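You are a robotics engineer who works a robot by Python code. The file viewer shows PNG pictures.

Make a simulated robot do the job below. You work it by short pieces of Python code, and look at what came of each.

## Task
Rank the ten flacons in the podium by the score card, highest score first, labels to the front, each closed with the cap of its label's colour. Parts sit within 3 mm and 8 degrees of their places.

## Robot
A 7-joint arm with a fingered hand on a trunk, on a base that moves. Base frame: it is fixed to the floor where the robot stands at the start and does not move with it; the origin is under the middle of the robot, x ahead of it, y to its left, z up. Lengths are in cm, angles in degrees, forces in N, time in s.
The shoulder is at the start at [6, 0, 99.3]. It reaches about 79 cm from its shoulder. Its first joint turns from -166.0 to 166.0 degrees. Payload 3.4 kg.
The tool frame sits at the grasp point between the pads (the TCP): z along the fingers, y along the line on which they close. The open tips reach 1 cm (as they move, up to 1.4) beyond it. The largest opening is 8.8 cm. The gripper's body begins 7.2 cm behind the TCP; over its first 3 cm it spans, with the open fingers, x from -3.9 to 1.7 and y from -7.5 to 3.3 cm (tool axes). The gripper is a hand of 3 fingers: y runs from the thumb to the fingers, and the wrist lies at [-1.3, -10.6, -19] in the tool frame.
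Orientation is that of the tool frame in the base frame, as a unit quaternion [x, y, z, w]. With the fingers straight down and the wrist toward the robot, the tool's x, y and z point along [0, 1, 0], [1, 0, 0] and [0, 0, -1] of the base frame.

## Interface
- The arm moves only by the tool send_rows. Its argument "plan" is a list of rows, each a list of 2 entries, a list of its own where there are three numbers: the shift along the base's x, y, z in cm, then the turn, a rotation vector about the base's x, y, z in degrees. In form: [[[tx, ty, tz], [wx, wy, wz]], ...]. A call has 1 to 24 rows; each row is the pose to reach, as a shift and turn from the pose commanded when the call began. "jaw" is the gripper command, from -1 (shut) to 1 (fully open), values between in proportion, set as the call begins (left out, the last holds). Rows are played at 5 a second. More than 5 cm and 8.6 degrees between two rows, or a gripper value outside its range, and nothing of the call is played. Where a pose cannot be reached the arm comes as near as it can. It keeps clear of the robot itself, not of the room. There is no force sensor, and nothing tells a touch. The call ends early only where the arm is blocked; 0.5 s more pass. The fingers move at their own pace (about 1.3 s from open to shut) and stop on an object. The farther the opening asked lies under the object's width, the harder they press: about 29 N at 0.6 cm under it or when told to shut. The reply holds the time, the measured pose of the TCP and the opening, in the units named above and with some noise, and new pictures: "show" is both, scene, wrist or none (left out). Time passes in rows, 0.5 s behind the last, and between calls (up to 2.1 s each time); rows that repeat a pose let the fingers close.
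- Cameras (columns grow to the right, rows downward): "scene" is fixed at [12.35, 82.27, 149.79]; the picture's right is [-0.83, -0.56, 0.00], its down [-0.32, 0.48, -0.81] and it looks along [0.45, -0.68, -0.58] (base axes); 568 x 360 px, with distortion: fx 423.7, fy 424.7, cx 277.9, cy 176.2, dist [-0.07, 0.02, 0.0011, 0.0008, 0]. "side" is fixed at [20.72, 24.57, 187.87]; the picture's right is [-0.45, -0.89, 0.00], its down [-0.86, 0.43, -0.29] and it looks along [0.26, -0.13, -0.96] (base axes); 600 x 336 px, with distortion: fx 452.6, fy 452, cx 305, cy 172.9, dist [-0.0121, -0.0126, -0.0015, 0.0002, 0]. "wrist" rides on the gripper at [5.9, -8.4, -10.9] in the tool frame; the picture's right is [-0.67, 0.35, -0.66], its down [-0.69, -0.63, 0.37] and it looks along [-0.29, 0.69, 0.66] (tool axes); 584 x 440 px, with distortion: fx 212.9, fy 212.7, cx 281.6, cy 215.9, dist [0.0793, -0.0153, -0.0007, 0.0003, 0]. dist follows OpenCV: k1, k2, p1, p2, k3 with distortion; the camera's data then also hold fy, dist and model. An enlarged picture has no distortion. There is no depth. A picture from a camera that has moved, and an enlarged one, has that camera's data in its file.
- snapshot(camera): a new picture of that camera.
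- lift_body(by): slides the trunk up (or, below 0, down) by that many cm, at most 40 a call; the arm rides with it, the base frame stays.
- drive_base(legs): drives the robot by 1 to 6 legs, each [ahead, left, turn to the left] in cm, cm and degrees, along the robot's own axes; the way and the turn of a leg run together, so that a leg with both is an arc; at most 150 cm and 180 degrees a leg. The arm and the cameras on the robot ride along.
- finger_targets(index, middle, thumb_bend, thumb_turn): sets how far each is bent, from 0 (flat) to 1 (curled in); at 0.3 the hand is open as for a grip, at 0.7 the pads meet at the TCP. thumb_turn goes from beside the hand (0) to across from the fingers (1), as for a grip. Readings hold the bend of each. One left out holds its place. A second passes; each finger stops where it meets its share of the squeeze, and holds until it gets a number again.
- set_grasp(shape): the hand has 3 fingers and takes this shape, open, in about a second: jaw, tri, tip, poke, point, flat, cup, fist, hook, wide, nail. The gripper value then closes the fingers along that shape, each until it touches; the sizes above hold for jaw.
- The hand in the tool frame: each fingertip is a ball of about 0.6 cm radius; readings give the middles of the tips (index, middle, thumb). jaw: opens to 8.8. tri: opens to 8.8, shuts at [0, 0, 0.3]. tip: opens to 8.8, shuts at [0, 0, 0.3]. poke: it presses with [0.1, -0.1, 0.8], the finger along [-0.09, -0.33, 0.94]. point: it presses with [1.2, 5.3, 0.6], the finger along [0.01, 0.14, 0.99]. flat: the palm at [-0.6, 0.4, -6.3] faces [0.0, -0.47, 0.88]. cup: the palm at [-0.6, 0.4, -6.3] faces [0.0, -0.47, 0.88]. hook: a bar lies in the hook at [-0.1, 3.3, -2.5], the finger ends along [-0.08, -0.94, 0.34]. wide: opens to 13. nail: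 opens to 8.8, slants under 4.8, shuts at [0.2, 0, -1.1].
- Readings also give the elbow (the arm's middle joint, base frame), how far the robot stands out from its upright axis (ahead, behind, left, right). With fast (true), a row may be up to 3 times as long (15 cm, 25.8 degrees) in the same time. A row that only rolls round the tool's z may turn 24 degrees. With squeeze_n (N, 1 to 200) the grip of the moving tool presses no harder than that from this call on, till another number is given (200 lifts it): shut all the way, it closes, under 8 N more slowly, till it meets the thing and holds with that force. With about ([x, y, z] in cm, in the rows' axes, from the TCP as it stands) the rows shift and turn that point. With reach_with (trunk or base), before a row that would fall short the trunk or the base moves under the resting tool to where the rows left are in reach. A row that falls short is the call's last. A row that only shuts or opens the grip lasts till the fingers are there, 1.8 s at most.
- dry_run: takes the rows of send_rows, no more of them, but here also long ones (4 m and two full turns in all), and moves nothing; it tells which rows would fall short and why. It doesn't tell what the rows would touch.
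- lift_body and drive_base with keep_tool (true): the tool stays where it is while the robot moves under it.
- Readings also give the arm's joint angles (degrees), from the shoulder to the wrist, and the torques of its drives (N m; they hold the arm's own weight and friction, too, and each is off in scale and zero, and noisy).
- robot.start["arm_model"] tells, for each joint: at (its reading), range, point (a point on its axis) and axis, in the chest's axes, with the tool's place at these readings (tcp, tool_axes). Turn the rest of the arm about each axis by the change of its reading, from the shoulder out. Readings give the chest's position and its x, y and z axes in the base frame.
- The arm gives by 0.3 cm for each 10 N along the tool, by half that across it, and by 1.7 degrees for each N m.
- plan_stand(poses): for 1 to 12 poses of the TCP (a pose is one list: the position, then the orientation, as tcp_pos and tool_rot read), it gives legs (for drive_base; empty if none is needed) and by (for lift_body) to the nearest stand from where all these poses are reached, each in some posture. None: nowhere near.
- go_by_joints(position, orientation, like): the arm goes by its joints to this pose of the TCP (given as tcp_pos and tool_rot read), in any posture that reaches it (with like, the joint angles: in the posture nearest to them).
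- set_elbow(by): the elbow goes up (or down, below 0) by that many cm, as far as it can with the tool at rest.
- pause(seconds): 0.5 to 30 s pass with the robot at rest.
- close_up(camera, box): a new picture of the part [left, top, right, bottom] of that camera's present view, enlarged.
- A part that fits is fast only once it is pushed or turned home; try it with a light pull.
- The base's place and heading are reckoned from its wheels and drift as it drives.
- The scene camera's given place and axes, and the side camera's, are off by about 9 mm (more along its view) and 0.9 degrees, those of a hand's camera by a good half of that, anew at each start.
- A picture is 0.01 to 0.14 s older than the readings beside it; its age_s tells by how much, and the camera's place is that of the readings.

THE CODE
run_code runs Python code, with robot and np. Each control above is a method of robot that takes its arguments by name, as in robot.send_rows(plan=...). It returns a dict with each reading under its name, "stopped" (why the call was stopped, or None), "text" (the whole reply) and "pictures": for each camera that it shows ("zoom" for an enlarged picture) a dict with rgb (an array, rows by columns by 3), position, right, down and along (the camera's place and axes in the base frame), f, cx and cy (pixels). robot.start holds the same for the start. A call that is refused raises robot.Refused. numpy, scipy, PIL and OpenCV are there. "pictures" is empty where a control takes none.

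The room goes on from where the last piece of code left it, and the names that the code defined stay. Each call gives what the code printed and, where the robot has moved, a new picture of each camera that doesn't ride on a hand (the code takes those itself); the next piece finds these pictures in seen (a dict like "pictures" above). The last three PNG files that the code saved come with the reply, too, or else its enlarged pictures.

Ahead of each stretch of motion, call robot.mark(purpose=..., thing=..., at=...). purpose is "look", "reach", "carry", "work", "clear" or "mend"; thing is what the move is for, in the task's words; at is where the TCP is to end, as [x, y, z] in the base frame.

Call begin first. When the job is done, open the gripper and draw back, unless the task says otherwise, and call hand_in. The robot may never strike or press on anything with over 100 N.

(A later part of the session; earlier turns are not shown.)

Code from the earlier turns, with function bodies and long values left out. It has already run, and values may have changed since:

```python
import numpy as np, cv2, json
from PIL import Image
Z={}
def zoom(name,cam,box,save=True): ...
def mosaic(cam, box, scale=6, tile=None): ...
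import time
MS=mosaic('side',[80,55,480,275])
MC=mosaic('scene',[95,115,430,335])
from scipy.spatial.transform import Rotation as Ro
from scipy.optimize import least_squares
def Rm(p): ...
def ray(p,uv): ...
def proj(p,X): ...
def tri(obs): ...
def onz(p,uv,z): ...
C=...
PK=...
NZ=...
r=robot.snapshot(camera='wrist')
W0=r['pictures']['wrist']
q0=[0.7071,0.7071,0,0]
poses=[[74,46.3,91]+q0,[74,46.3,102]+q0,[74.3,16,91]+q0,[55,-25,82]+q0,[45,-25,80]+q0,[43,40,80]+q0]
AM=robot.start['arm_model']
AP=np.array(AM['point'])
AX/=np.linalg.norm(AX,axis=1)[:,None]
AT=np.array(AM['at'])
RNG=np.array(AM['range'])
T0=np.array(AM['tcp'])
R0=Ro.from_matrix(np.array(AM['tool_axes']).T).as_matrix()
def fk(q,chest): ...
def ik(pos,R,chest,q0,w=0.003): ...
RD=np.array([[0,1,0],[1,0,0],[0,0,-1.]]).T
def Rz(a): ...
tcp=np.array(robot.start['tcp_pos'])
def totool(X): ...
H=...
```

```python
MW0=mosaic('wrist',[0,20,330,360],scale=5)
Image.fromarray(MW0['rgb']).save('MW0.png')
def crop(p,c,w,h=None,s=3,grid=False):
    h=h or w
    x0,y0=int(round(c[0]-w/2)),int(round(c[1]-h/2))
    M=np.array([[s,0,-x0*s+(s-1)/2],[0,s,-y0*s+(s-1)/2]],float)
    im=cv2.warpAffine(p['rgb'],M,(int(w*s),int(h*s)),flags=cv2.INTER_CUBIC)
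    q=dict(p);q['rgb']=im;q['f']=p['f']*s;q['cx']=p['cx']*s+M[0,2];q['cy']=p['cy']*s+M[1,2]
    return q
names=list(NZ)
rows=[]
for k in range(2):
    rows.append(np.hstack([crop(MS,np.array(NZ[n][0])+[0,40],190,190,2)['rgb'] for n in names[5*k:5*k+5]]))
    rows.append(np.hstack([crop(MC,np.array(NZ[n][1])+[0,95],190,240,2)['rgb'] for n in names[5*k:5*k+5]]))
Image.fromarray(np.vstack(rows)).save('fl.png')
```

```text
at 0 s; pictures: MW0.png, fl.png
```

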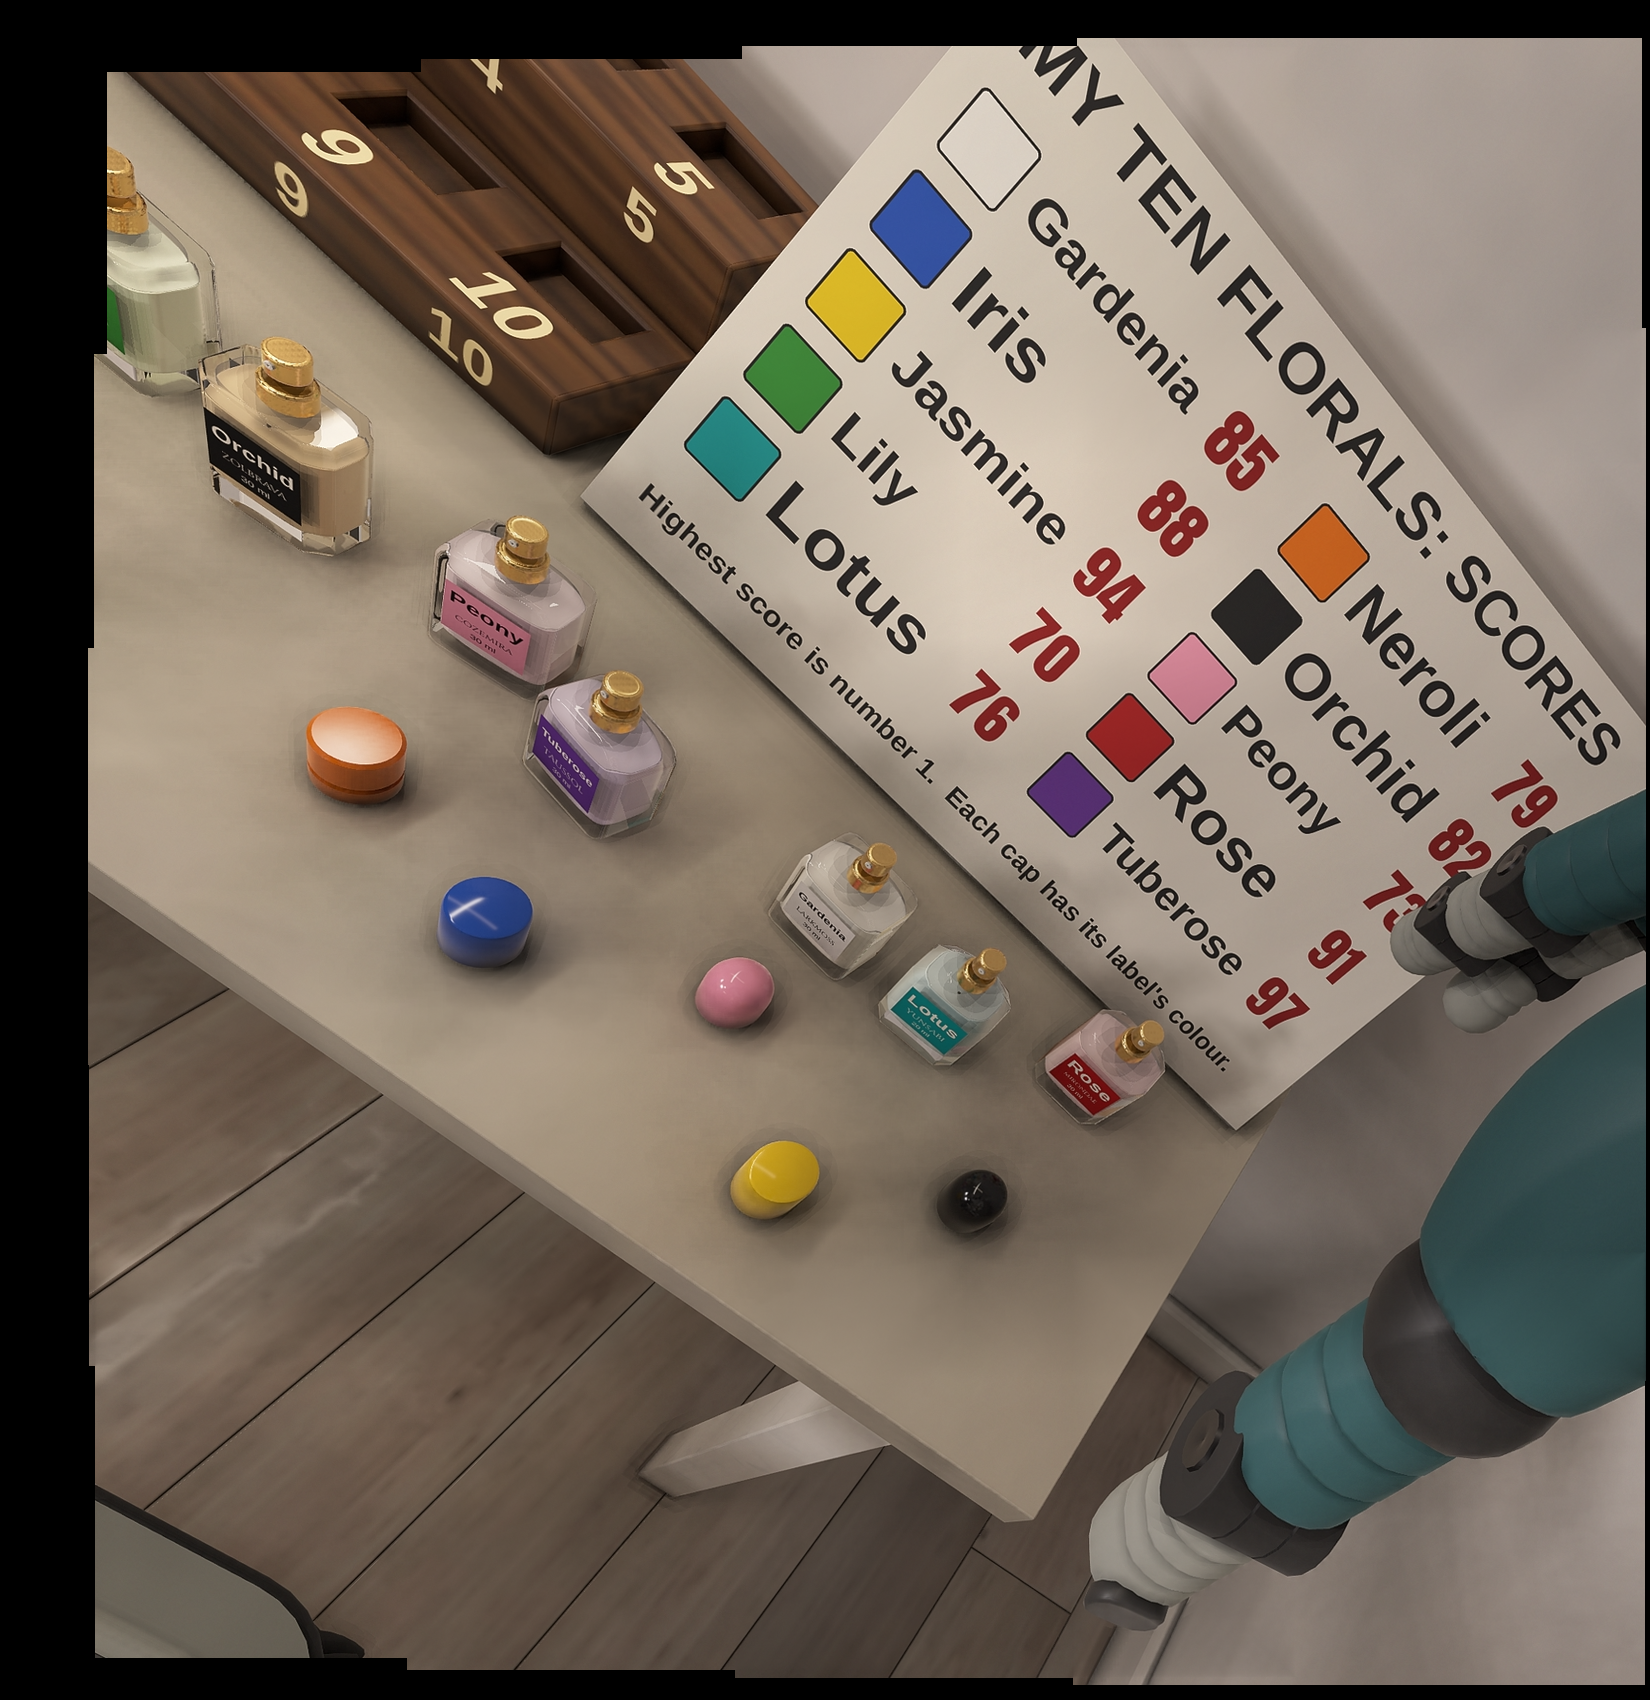

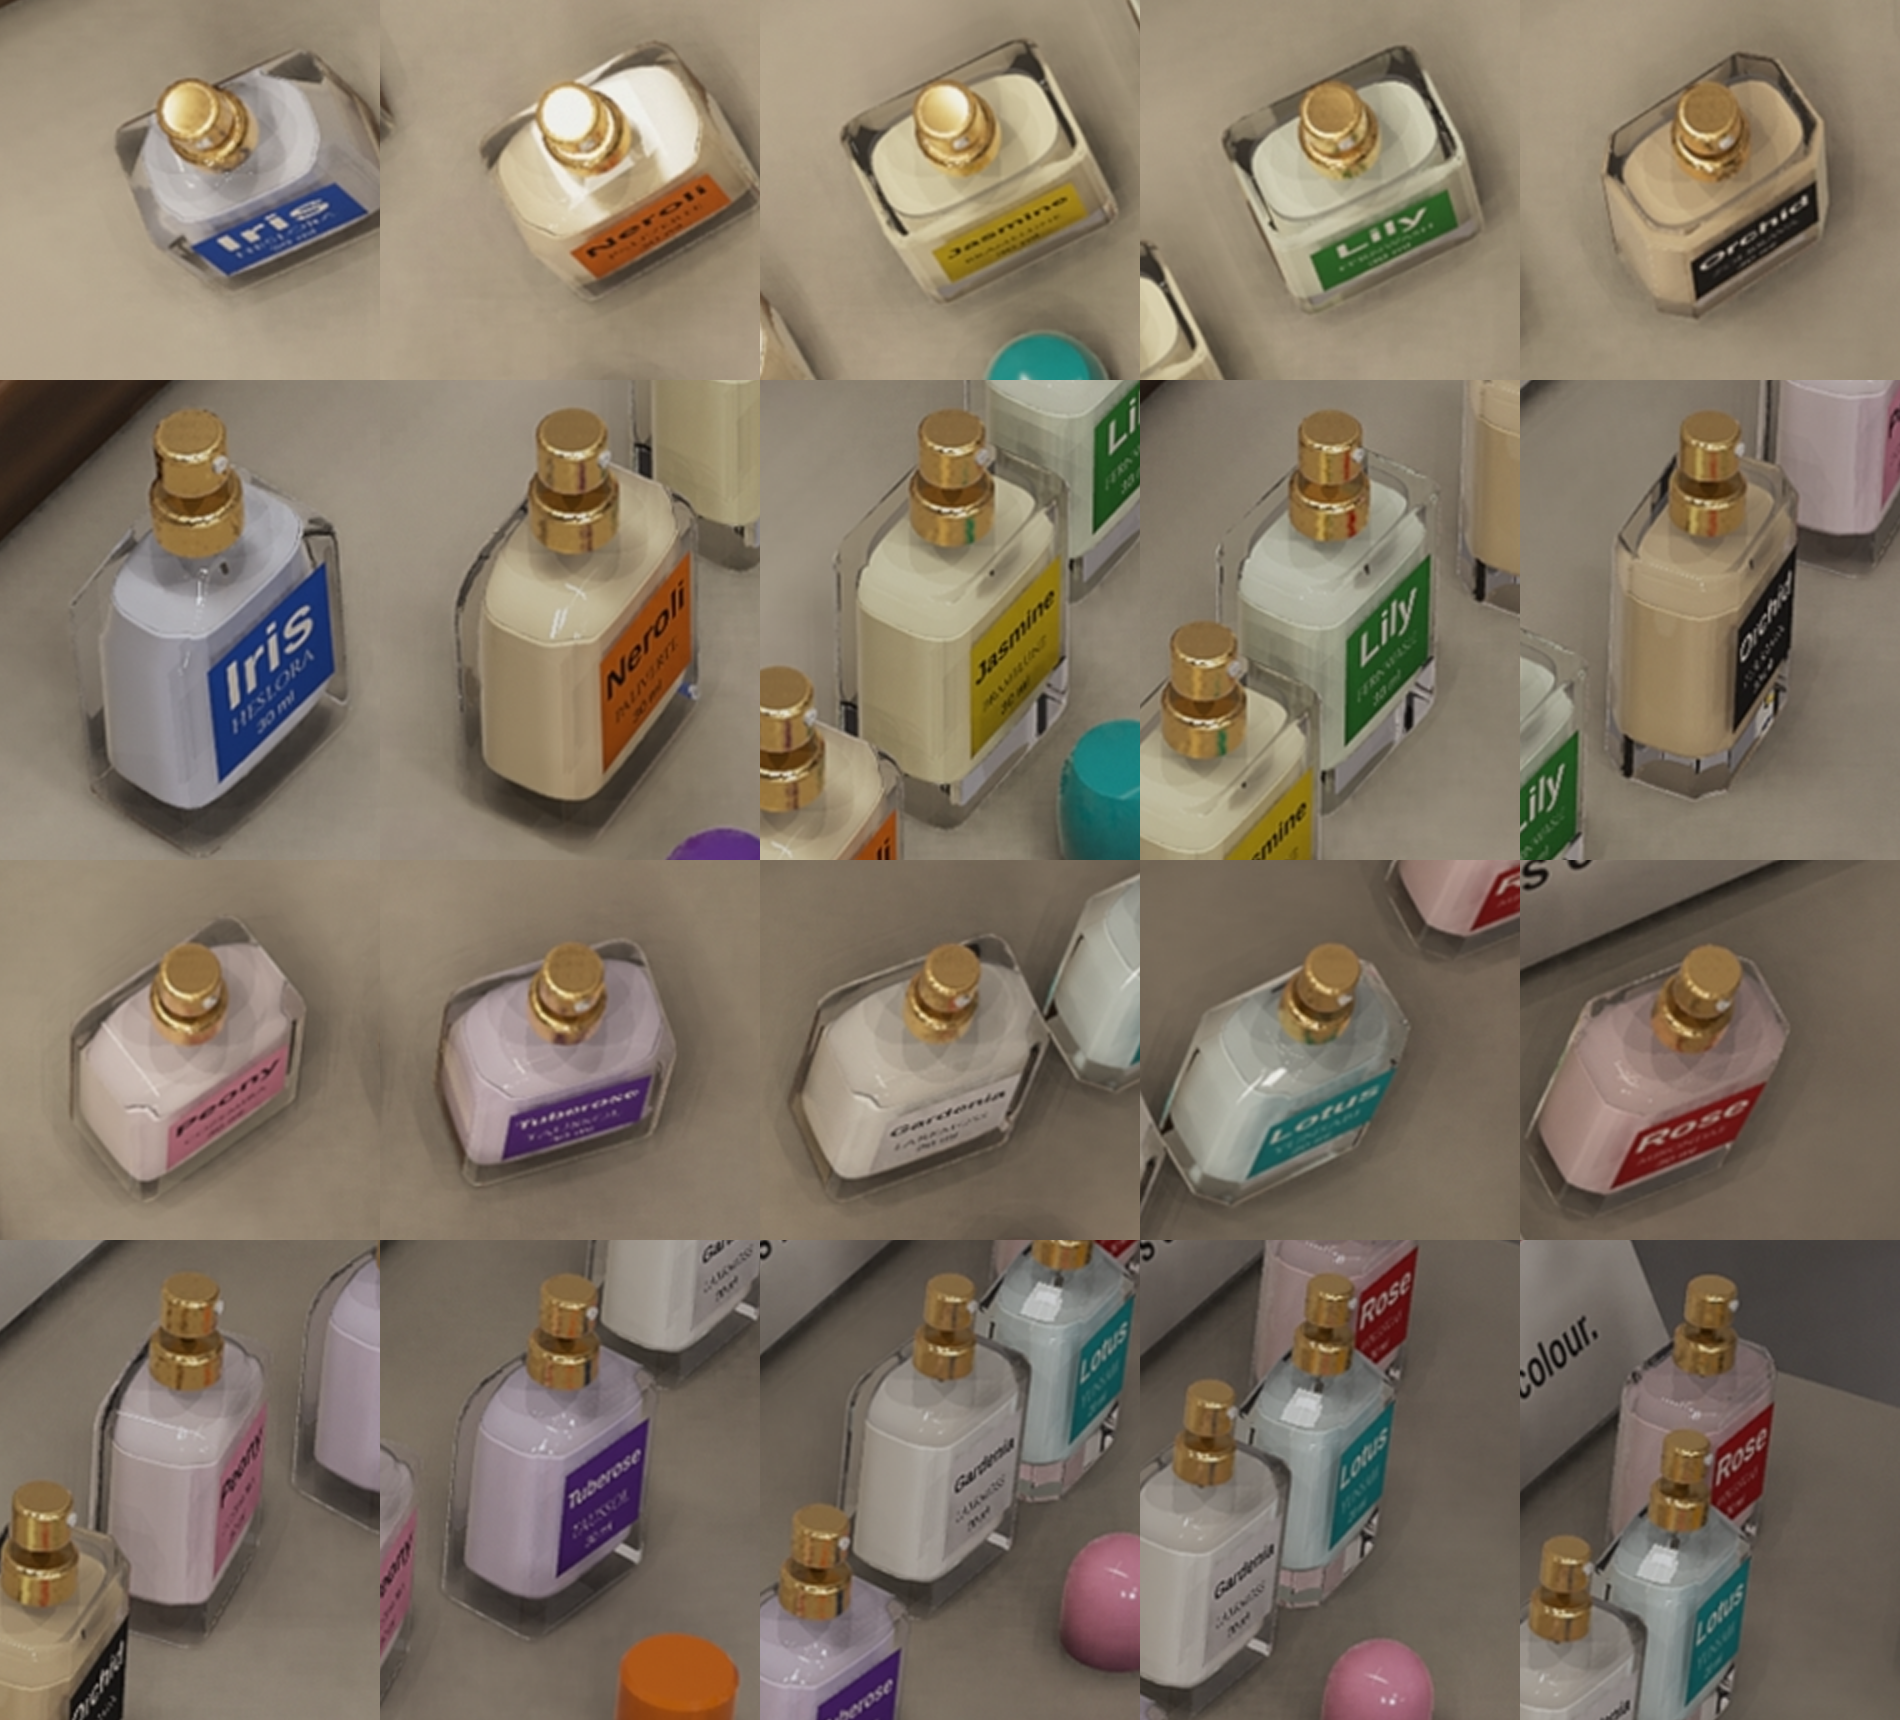

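View /workdir/runs/start0/MW0.png

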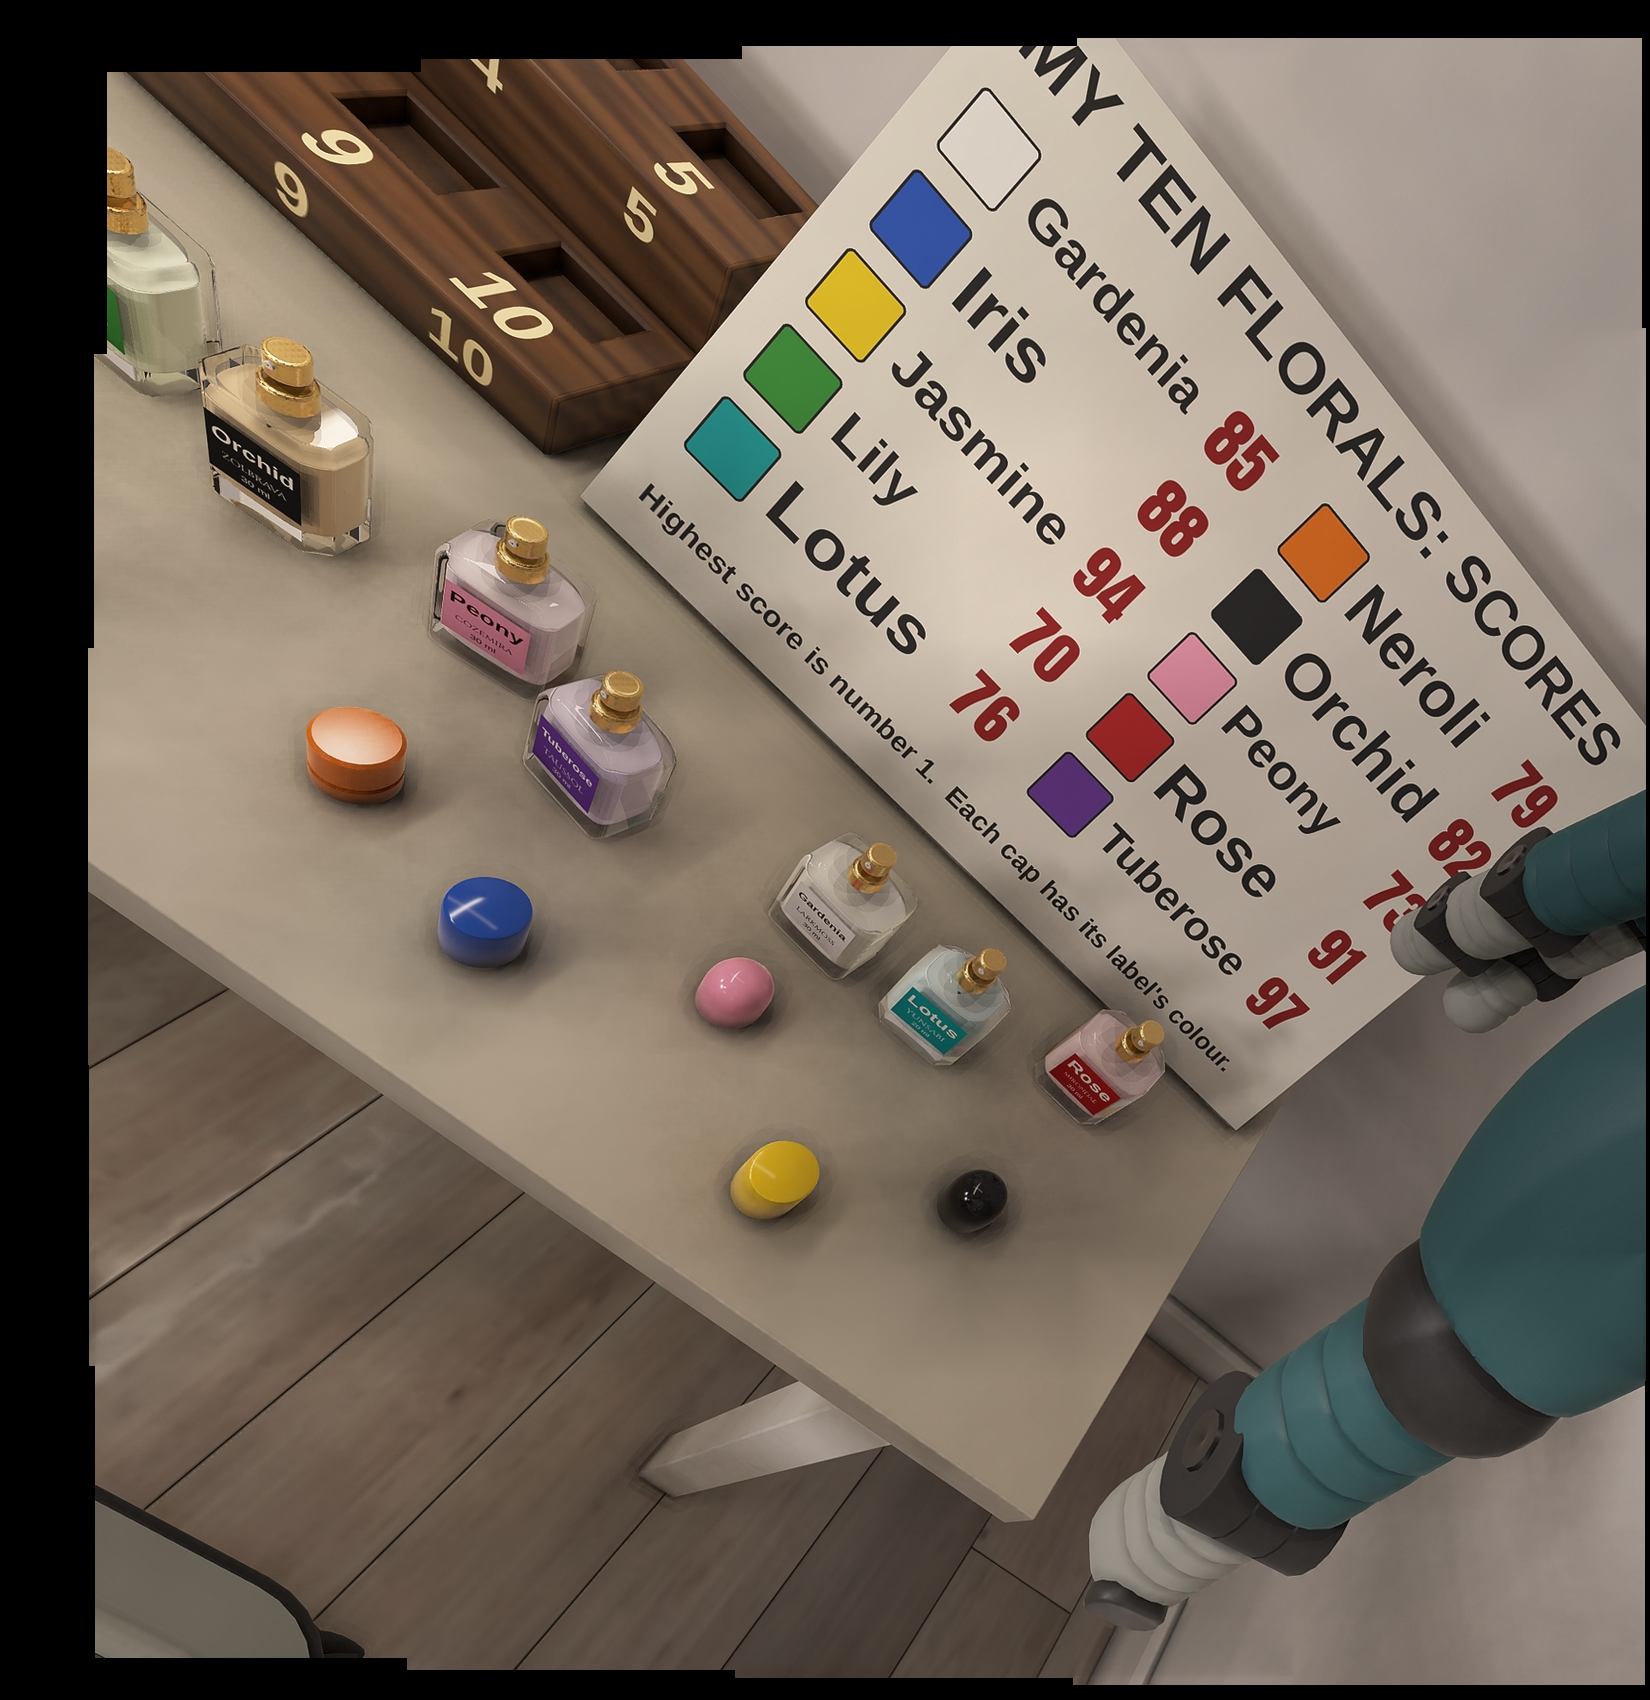

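View /workdir/runs/start0/fl.png

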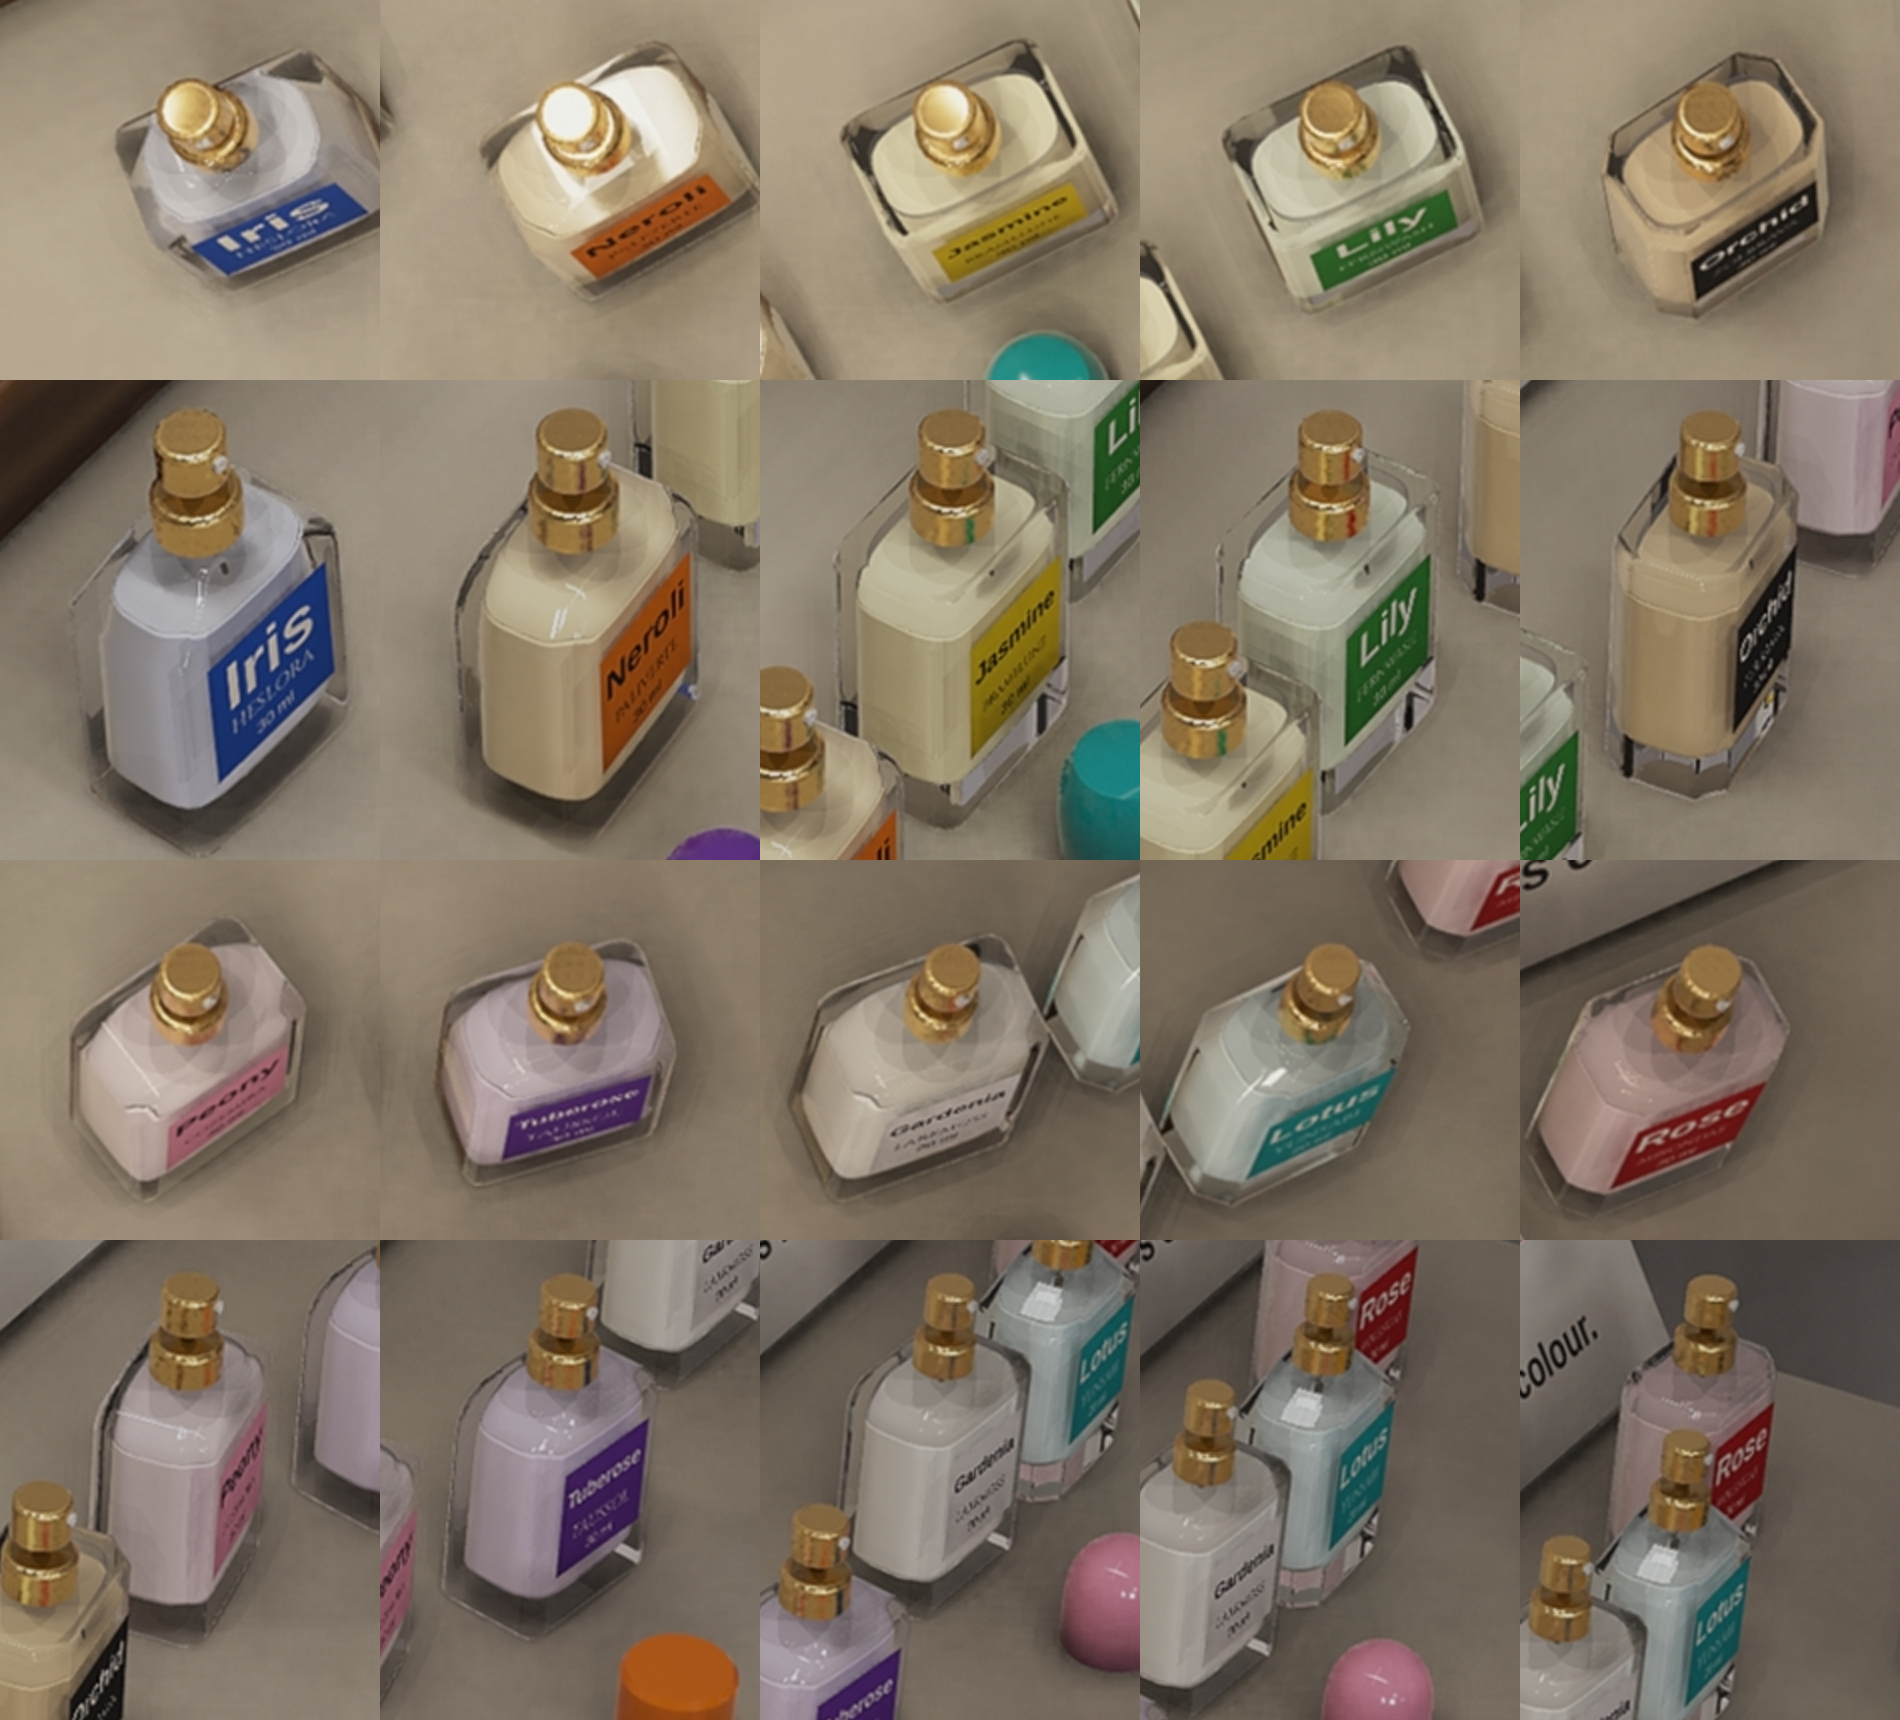

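```python
def zoomat(cam,X,scale=6):
    base=robot.start['pictures'][cam]
    H,W=base['rgb'].shape[:2]
    c=(np.asarray(X,float)-base['position'])@Rm(base)
    x,y=c[0]/c[2],c[1]/c[2];r2=x*x+y*y;k=base['dist'];d=1+k[0]*r2+k[1]*r2*r2
    u,v=base['cx']+base['f']*x*d,base['cy']+base['fy']*y*d
    tw,th=W/scale,H/scale
    u=np.clip(u,tw/2,W-tw/2);v=np.clip(v,th/2,H-th/2)
    return robot.close_up(camera=cam,box=[float(u-tw/2),float(v-th/2),float(u+tw/2),float(v+th/2)])['pictures']['zoom']
def ticks(p,step=50):
    im=p['rgb'].copy();h,w=im.shape[:2]
    for x in range(0,w,step):
        for y in range(0,h,step): cv2.circle(im,(x,y),1,(0,255,0),-1)
    return im
HS=zoomat('side',tcp+[0.3,-2,0]);HC=zoomat('scene',tcp+[0.3,-2,1])
print(HS['f'],HC['f'])
a=crop(HS,(300,166),600,332,2);b=crop(HC,(300,178),600,356,2)
HS2,HC2=a,b
Image.fromarray(a['rgb']).save('a.png');Image.fromarray(b['rgb']).save('b.png')
```

```text
2662.0 2388.9
at 0 s; pictures: a.png, b.png
```

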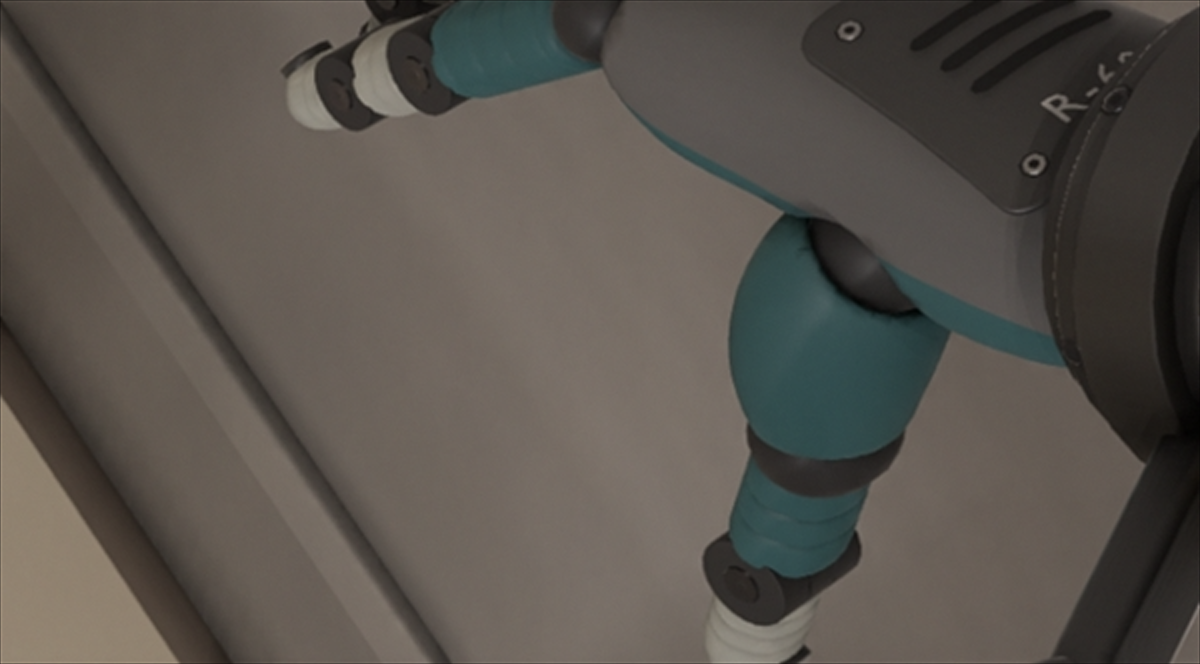

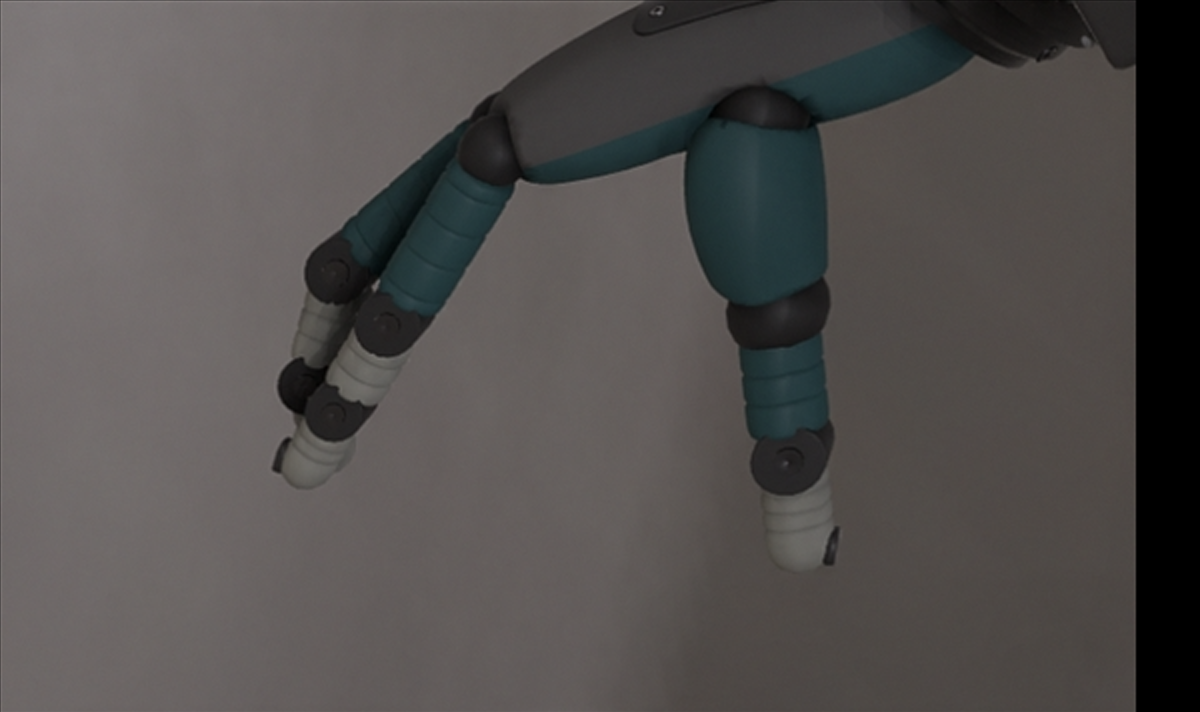

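```python
rs=[robot.snapshot(camera='wrist') for i in range(8)]
print(rs[0].keys()); print(rs[0]['text'])
for r in rs:
    p=r['pictures']['wrist']; print(r.get('tcp_pos'),r.get('tool_rot'),p['position'],p['right'],p['along'])
r=robot.dry_run(plan=[[[10,10,-10],[0,0,0]]]);print(r.keys(),r['text'])
```

```text
dict_keys(['stopped', 'text', 'taken', 'pictures'])
taken
None None [ 25.75 -14.62 127.96] [ 0.3482 -0.6688  0.6568] [ 0.6947 -0.2864 -0.6599]
None None [ 25.75 -14.62 127.96] [ 0.3482 -0.6688  0.6568] [ 0.6947 -0.2864 -0.6599]
None None [ 25.75 -14.62 127.96] [ 0.3482 -0.6688  0.6568] [ 0.6947 -0.2864 -0.6599]
None None [ 25.75 -14.62 127.96] [ 0.3482 -0.6688  0.6568] [ 0.6947 -0.2864 -0.6599]
None None [ 25.75 -14.62 127.96] [ 0.3482 -0.6688  0.6568] [ 0.6947 -0.2864 -0.6599]
None None [ 25.75 -14.62 127.96] [ 0.3482 -0.6688  0.6568] [ 0.6947 -0.2864 -0.6599]
None None [ 25.75 -14.62 127.96] [ 0.3482 -0.6688  0.6568] [ 0.6947 -0.2864 -0.6599]
None None [ 25.75 -14.62 127.96] [ 0.3482 -0.6688  0.6568] [ 0.6947 -0.2864 -0.6599]
dict_keys(['stopped', 'text', 'every row is in reach', 'fingertips at the last pose, as now bent (base frame)', 'pictures']) every row is in reach
fingertips at the last pose, as now bent (base frame): [[49.1, -10.1, 106.7], [49.2, -11.5, 106.6], [39.2, -10.6, 106.8]]
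at 0 s; pictures: scene, side
```

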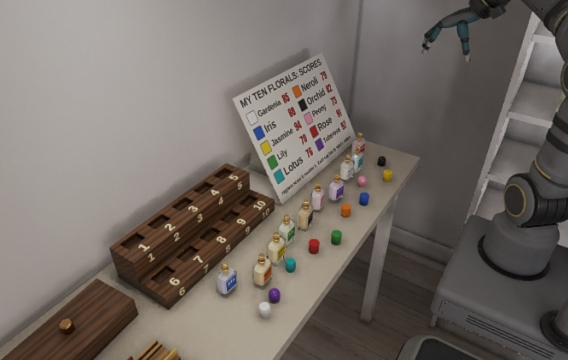

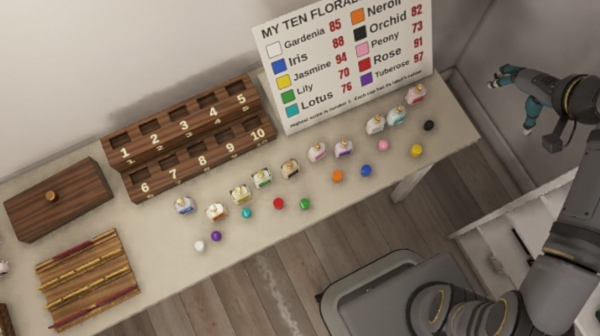

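```python
def blob(p,uv,r=70,tol=28):
    im=cv2.GaussianBlur(p['rgb'],(0,0),1.2).astype(np.float32)
    u,v=int(uv[0]),int(uv[1]);x0,y0=max(0,u-r),max(0,v-r)
    sub=im[y0:v+r,x0:u+r];c=np.median(im[v-3:v+4,u-3:u+4].reshape(-1,3),0)
    m=(np.linalg.norm(sub-c,axis=2)<tol).astype(np.uint8)
    n,l=cv2.connectedComponents(m);m=l==l[v-y0,u-x0]
    ys,xs=np.nonzero(m);return (xs.mean()+x0,ys.mean()+y0)
SQ={'sq_blue':((1194,67),(984,108),(921,229)),'sq_yel':((1221,160),(1025,196),(855,305)),'sq_grn':((1247,249),(1065,283),(793,378)),'sq_teal':((1272,332),(1104,368),(732,449)),'sq_red':((1706,57),(1314,99),(1130,737)),'sq_pur':((1719,144),(1347,176),(1070,794))}
OBS=[] # (cam,pic,uv,point,pose,sigma px)
def add(cam,p,uv,name,pose=None,s=1.5):
    OBS.append(dict(cam=cam,p={k:v for k,v in p.items() if k!='rgb'},uv=np.array(uv,float),name=name,pose=pose,s=s))
for k,(a,b) in C.items():
    add('side',MS,a,k);add('scene',MC,b,k)
for k,(a,b,c) in SQ.items():
    a,b,c=blob(MS,a),blob(MC,b),blob(MW0,c);print(k,np.round([a,b,c],1).tolist())
    add('side',MS,a,k,s=.7);add('scene',MC,b,k,s=.7);add('wrist',MW0,c,k,0,s=.7)
add('side',MS,(2116,111),'cardr');add('scene',MC,(1955,254),'tcorner');add('side',Z['h_side'],(141,291),'tcorner',s=1.5)
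for k,uv in {'card':(581,497),'cardr':(1236,1130),'Orchid':(287,352),'Peony':(526,529),'Tuberose':(622,684),'Gardenia':(881,855),'Lotus':(990,961),'Rose':(1149,1032),'p9_3':(338,97),'p9_0':(407,95),'p9_1':(501,187),'p9_2':(436,193),'p10_3':(499,249),'p10_0':(561,243),'p10_1':(648,330),'p10_2':(588,339),'p5_3':(677,130),'p5_0':(727,127),'p5_1':(804,212),'p5_2':(757,218),'lfr':(553,399),'lfr0':(550,455),'ufr':(731,266),'tcorner':(1032,1519)}.items():
    add('wrist',MW0,uv,k,0,s=2)
POSE={0:dict(t=np.array([34.17,-20.63,116.83]),R=RD.copy(),epoch=0,tips=np.array(robot.start['fingertips']))}
add('side',HS2,(319,98),'T:0',0,3);add('scene',HC2,(308,462),'T:0',0,3);add('scene',HC2,(800,538),'T:2',0,3);add('side',Z['h_side'],(293,270),'T:2',0,2)
add('wrist',MW0,(1146,1548),'T:2',0,5);add('wrist',MW0,(1425,941),'T:0',0,4);add('wrist',MW0,(1477,999),'T:1',0,4)
add('side',HS2,(848,31),'H:s1',0,2);add('scene',HC2,(657,11),'H:s1',0,2);add('side',HS2,(1034,163),'H:s2',0,2);add('scene',Z['h_scene'],(349,55),'H:s2',0,1.5)
def rv(v): return Ro.from_rotvec(np.radians(v)).as_matrix()
CAL={'side':np.zeros(6),'scene':np.zeros(6),'wrist':np.zeros(6),'drive':np.zeros(3)}
def corr(p,cam,cal=None):
    cal=cal or CAL
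    c=cal[cam];R=Rm(p);q=dict(p)
    q['position']=np.array(p['position'],float)+R@c[:3];R=R@rv(c[3:])
    q['right'],q['down'],q['along']=R.T
    return q
def podpts(v):
    # v: x,y of lower pocket 8 centre, yaw, z low, z up, pitch, dx tiers, half depth, half width
    out={}
    for k in range(1,11):
        up=k<=5;i=(k-1)%5
        c=np.array([v[6] if up else 0,(2-i)*v[5],0])
        for j,(sx,sy) in enumerate([(1,1),(1,-1),(-1,-1),(-1,1)]):
            out[f'p{k}_{j}']=Rz(v[2])@(c+[sx*v[7],sy*v[8],0])+[v[0],v[1],v[4] if up else v[3]]
    return out
PTS={};POD=np.array([66.2,31.2,0,82,87.5,7.5,8,1.45,2.35]);DP={}
def ba(verbose=True):
    global CAL,PTS,POD,DP
    pn=set(podpts(POD))
    names=sorted({o['name'] for o in OBS if o['name'] not in pn and not o['name'].startswith('T:')})
    for n in names:
        if n not in PTS:
            os_=[o for o in OBS if o['name']==n]
            if n.startswith('H:'): os_=[o for o in os_ if o['pose']==os_[0]['pose']]
            X=tri([(corr(o['p'],o['cam']),o['uv']) for o in os_])[0]
            if n.startswith('H:'): P=POSE[os_[0]['pose']];X=(X-P['t'])@P['R']
            PTS[n]=X
    pids=sorted(POSE)
    x0=np.r_[CAL['side'],CAL['scene'],CAL['wrist'],CAL['drive'],POD,np.concatenate([DP.get(i,np.zeros(6)) for i in pids]),np.concatenate([PTS[n] for n in names])]
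    Rs=[Rm(o['p']) for o in OBS]
    cur=max(P['epoch'] for P in POSE.values())
    def unpack(x):
        cal={'side':x[:6],'scene':x[6:12],'wrist':x[12:18],'drive':x[18:21]};pod=x[21:30]
        dp={i:x[30+6*j:36+6*j] for j,i in enumerate(pids)}
        pts=dict(zip(names,x[30+6*len(pids):].reshape(-1,3)));pts.update(podpts(pod))
        return cal,pod,dp,pts
    def res(x,detail=False):
        cal,pod,dp,pts=unpack(x);out=[]
        cR={c:rv(cal[c][3:]) for c in ('side','scene','wrist')}
        Tf={}
        for i in pids:
            P=POSE[i];dR=rv(dp[i][3:]);dt=P['t']+dp[i][:3]-dR@P['t']
            if P['epoch']<cur:
                D=Rz(cal['drive'][2]);dR=D@dR;dt=D@dt+np.r_[cal['drive'][:2],0]
            Tf[i]=(dR,dt)
        for o,R in zip(OBS,Rs):
            p=o['p'];pos=p['position']+R@cal[o['cam']][:3];Rc=R@cR[o['cam']]
            if o['cam']=='wrist':
                dR,dt=Tf[o['pose']];pos=dR@pos+dt;Rc=dR@Rc
            n=o['name']
            if n[1:2]==':':
                P=POSE[o['pose']];dR,dt=Tf[o['pose']]
                X=dR@(P['t']+P['R']@(P['tips'][int(n[2])] if n[0]=='T' else pts[n]))+dt
            else: X=pts[n]
            c=(X-pos)@Rc
            out.append((np.array([p['cx']+p['f']*c[0]/c[2],p['cy']+p['f']*c[1]/c[2]])-o['uv'])/o['s'])
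        if detail: return out
        pri=[cal['side']/[.5,.5,.8,.55,.55,.55],cal['scene']/[.5,.5,.8,.55,.55,.55],cal['wrist']/[.3,.3,.4,.3,.3,.3],cal['drive']/[.7,.7,.7]]
        pri+=[dp[i]/POSE[i].get('sig',[.05,.05,.05,.08,.08,.08]) for i in pids]
        zs=np.array([pts[n][2] for n in NZ]);pri.append((zs-zs.mean())/0.03)
        zs=np.array([pts[n][2] for n in ('lfl0','lfr0','tcorner')]);pri.append((zs-zs.mean())/0.08)
        return np.concatenate(out+pri)
    s=least_squares(res,x0,loss='soft_l1',f_scale=2.,x_scale='jac',max_nfev=30)
    CAL,POD,DP,PTS=unpack(s.x)
    cov=np.linalg.inv(s.jac.T@s.jac);sd=np.sqrt(np.diag(cov))
    if verbose:
        for k in CAL: print(k,CAL[k].round(2))
        print('pod',POD.round(2),'+-',sd[21:30].round(2),'cost',round(s.cost,1),len(OBS))
        for o,e in zip(OBS,res(s.x,True)):
            if np.linalg.norm(e)>2.5: print('  big',o['cam'],o['name'],o['pose'],(e*o['s']).round(1))
t=time.time();ba();print(time.time()-t)
for n in list(NZ)+['lfl0','lfr0','tcorner','card','cardr','ubl','ubr','ufl','ufr','lbl','lfl','H:s1','H:s2']: print(n,PTS[n].round(2))
```

```text
sq_blue [[1193.7, 67.2], [984.2, 107.8], [920.4, 228.9]]
sq_yel [[1221.3, 160.4], [1024.9, 196.1], [855.1, 305.2]]
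sq_grn [[1247.6, 248.5], [1064.8, 282.8], [792.4, 378.4]]
sq_teal [[1272.4, 331.7], [1103.9, 367.7], [732.2, 448.5]]
sq_red [[1706.4, 57.3], [1314.0, 98.9], [1129.5, 737.2]]
sq_pur [[1718.7, 143.8], [1346.8, 176.1], [1069.6, 794.5]]
side [-0.1   0.2   0.57 -0.27 -0.2   0.17]
scene [-0.41 -0.34 -0.91  0.18 -0.08 -0.17]
wrist [ 0.59  0.21  0.31  0.03  0.18 -0.04]
drive [-0.  0. -0.]
pod [65.73 31.98  0.19 83.19 88.53  7.43  7.89  1.45  2.3 ] +- [0.25 0.25 0.18 0.21 0.2  0.03 0.05 0.01 0.01] cost 95.5 178
  big wrist p9_0 0 [-2.7 -4.2]
  big wrist p10_2 0 [5.1 5. ]
11.363581657409668
Iris [54.16 40.07 87.61]
Neroli [49.41 34.07 87.61]
Jasmine [50.53 27.11 87.6 ]
Lily [51.86 20.98 87.61]
Orchid [50.98 13.89 87.61]
Peony [52.05  6.13 87.61]
Tuberose [4.986e+01 6.000e-02 8.761e+01]
Gardenia [51.73 -9.96 87.6 ]
Lotus [ 51.47 -15.85  87.6 ]
Rose [ 54.2  -23.02  87.6 ]
lfl0 [60.58 50.96 79.68]
lfr0 [60.72 12.97 79.62]
tcorner [ 37.49 -33.28  79.68]
card [59.98 10.58 80.05]
cardr [ 58.23 -31.41  80.34]
ubl [76.12 51.02 88.38]
ubr [76.13 13.07 88.53]
ufl [68.46 51.   88.52]
ufr [68.55 13.01 88.59]
lbl [68.17 50.99 83.14]
lfl [60.51 50.97 83.22]
H:s1 [ 0.32  0.06 -9.62]
H:s2 [  0.23  -2.74 -10.85]
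at 0 s; pictures: none, as the robot has not moved
```

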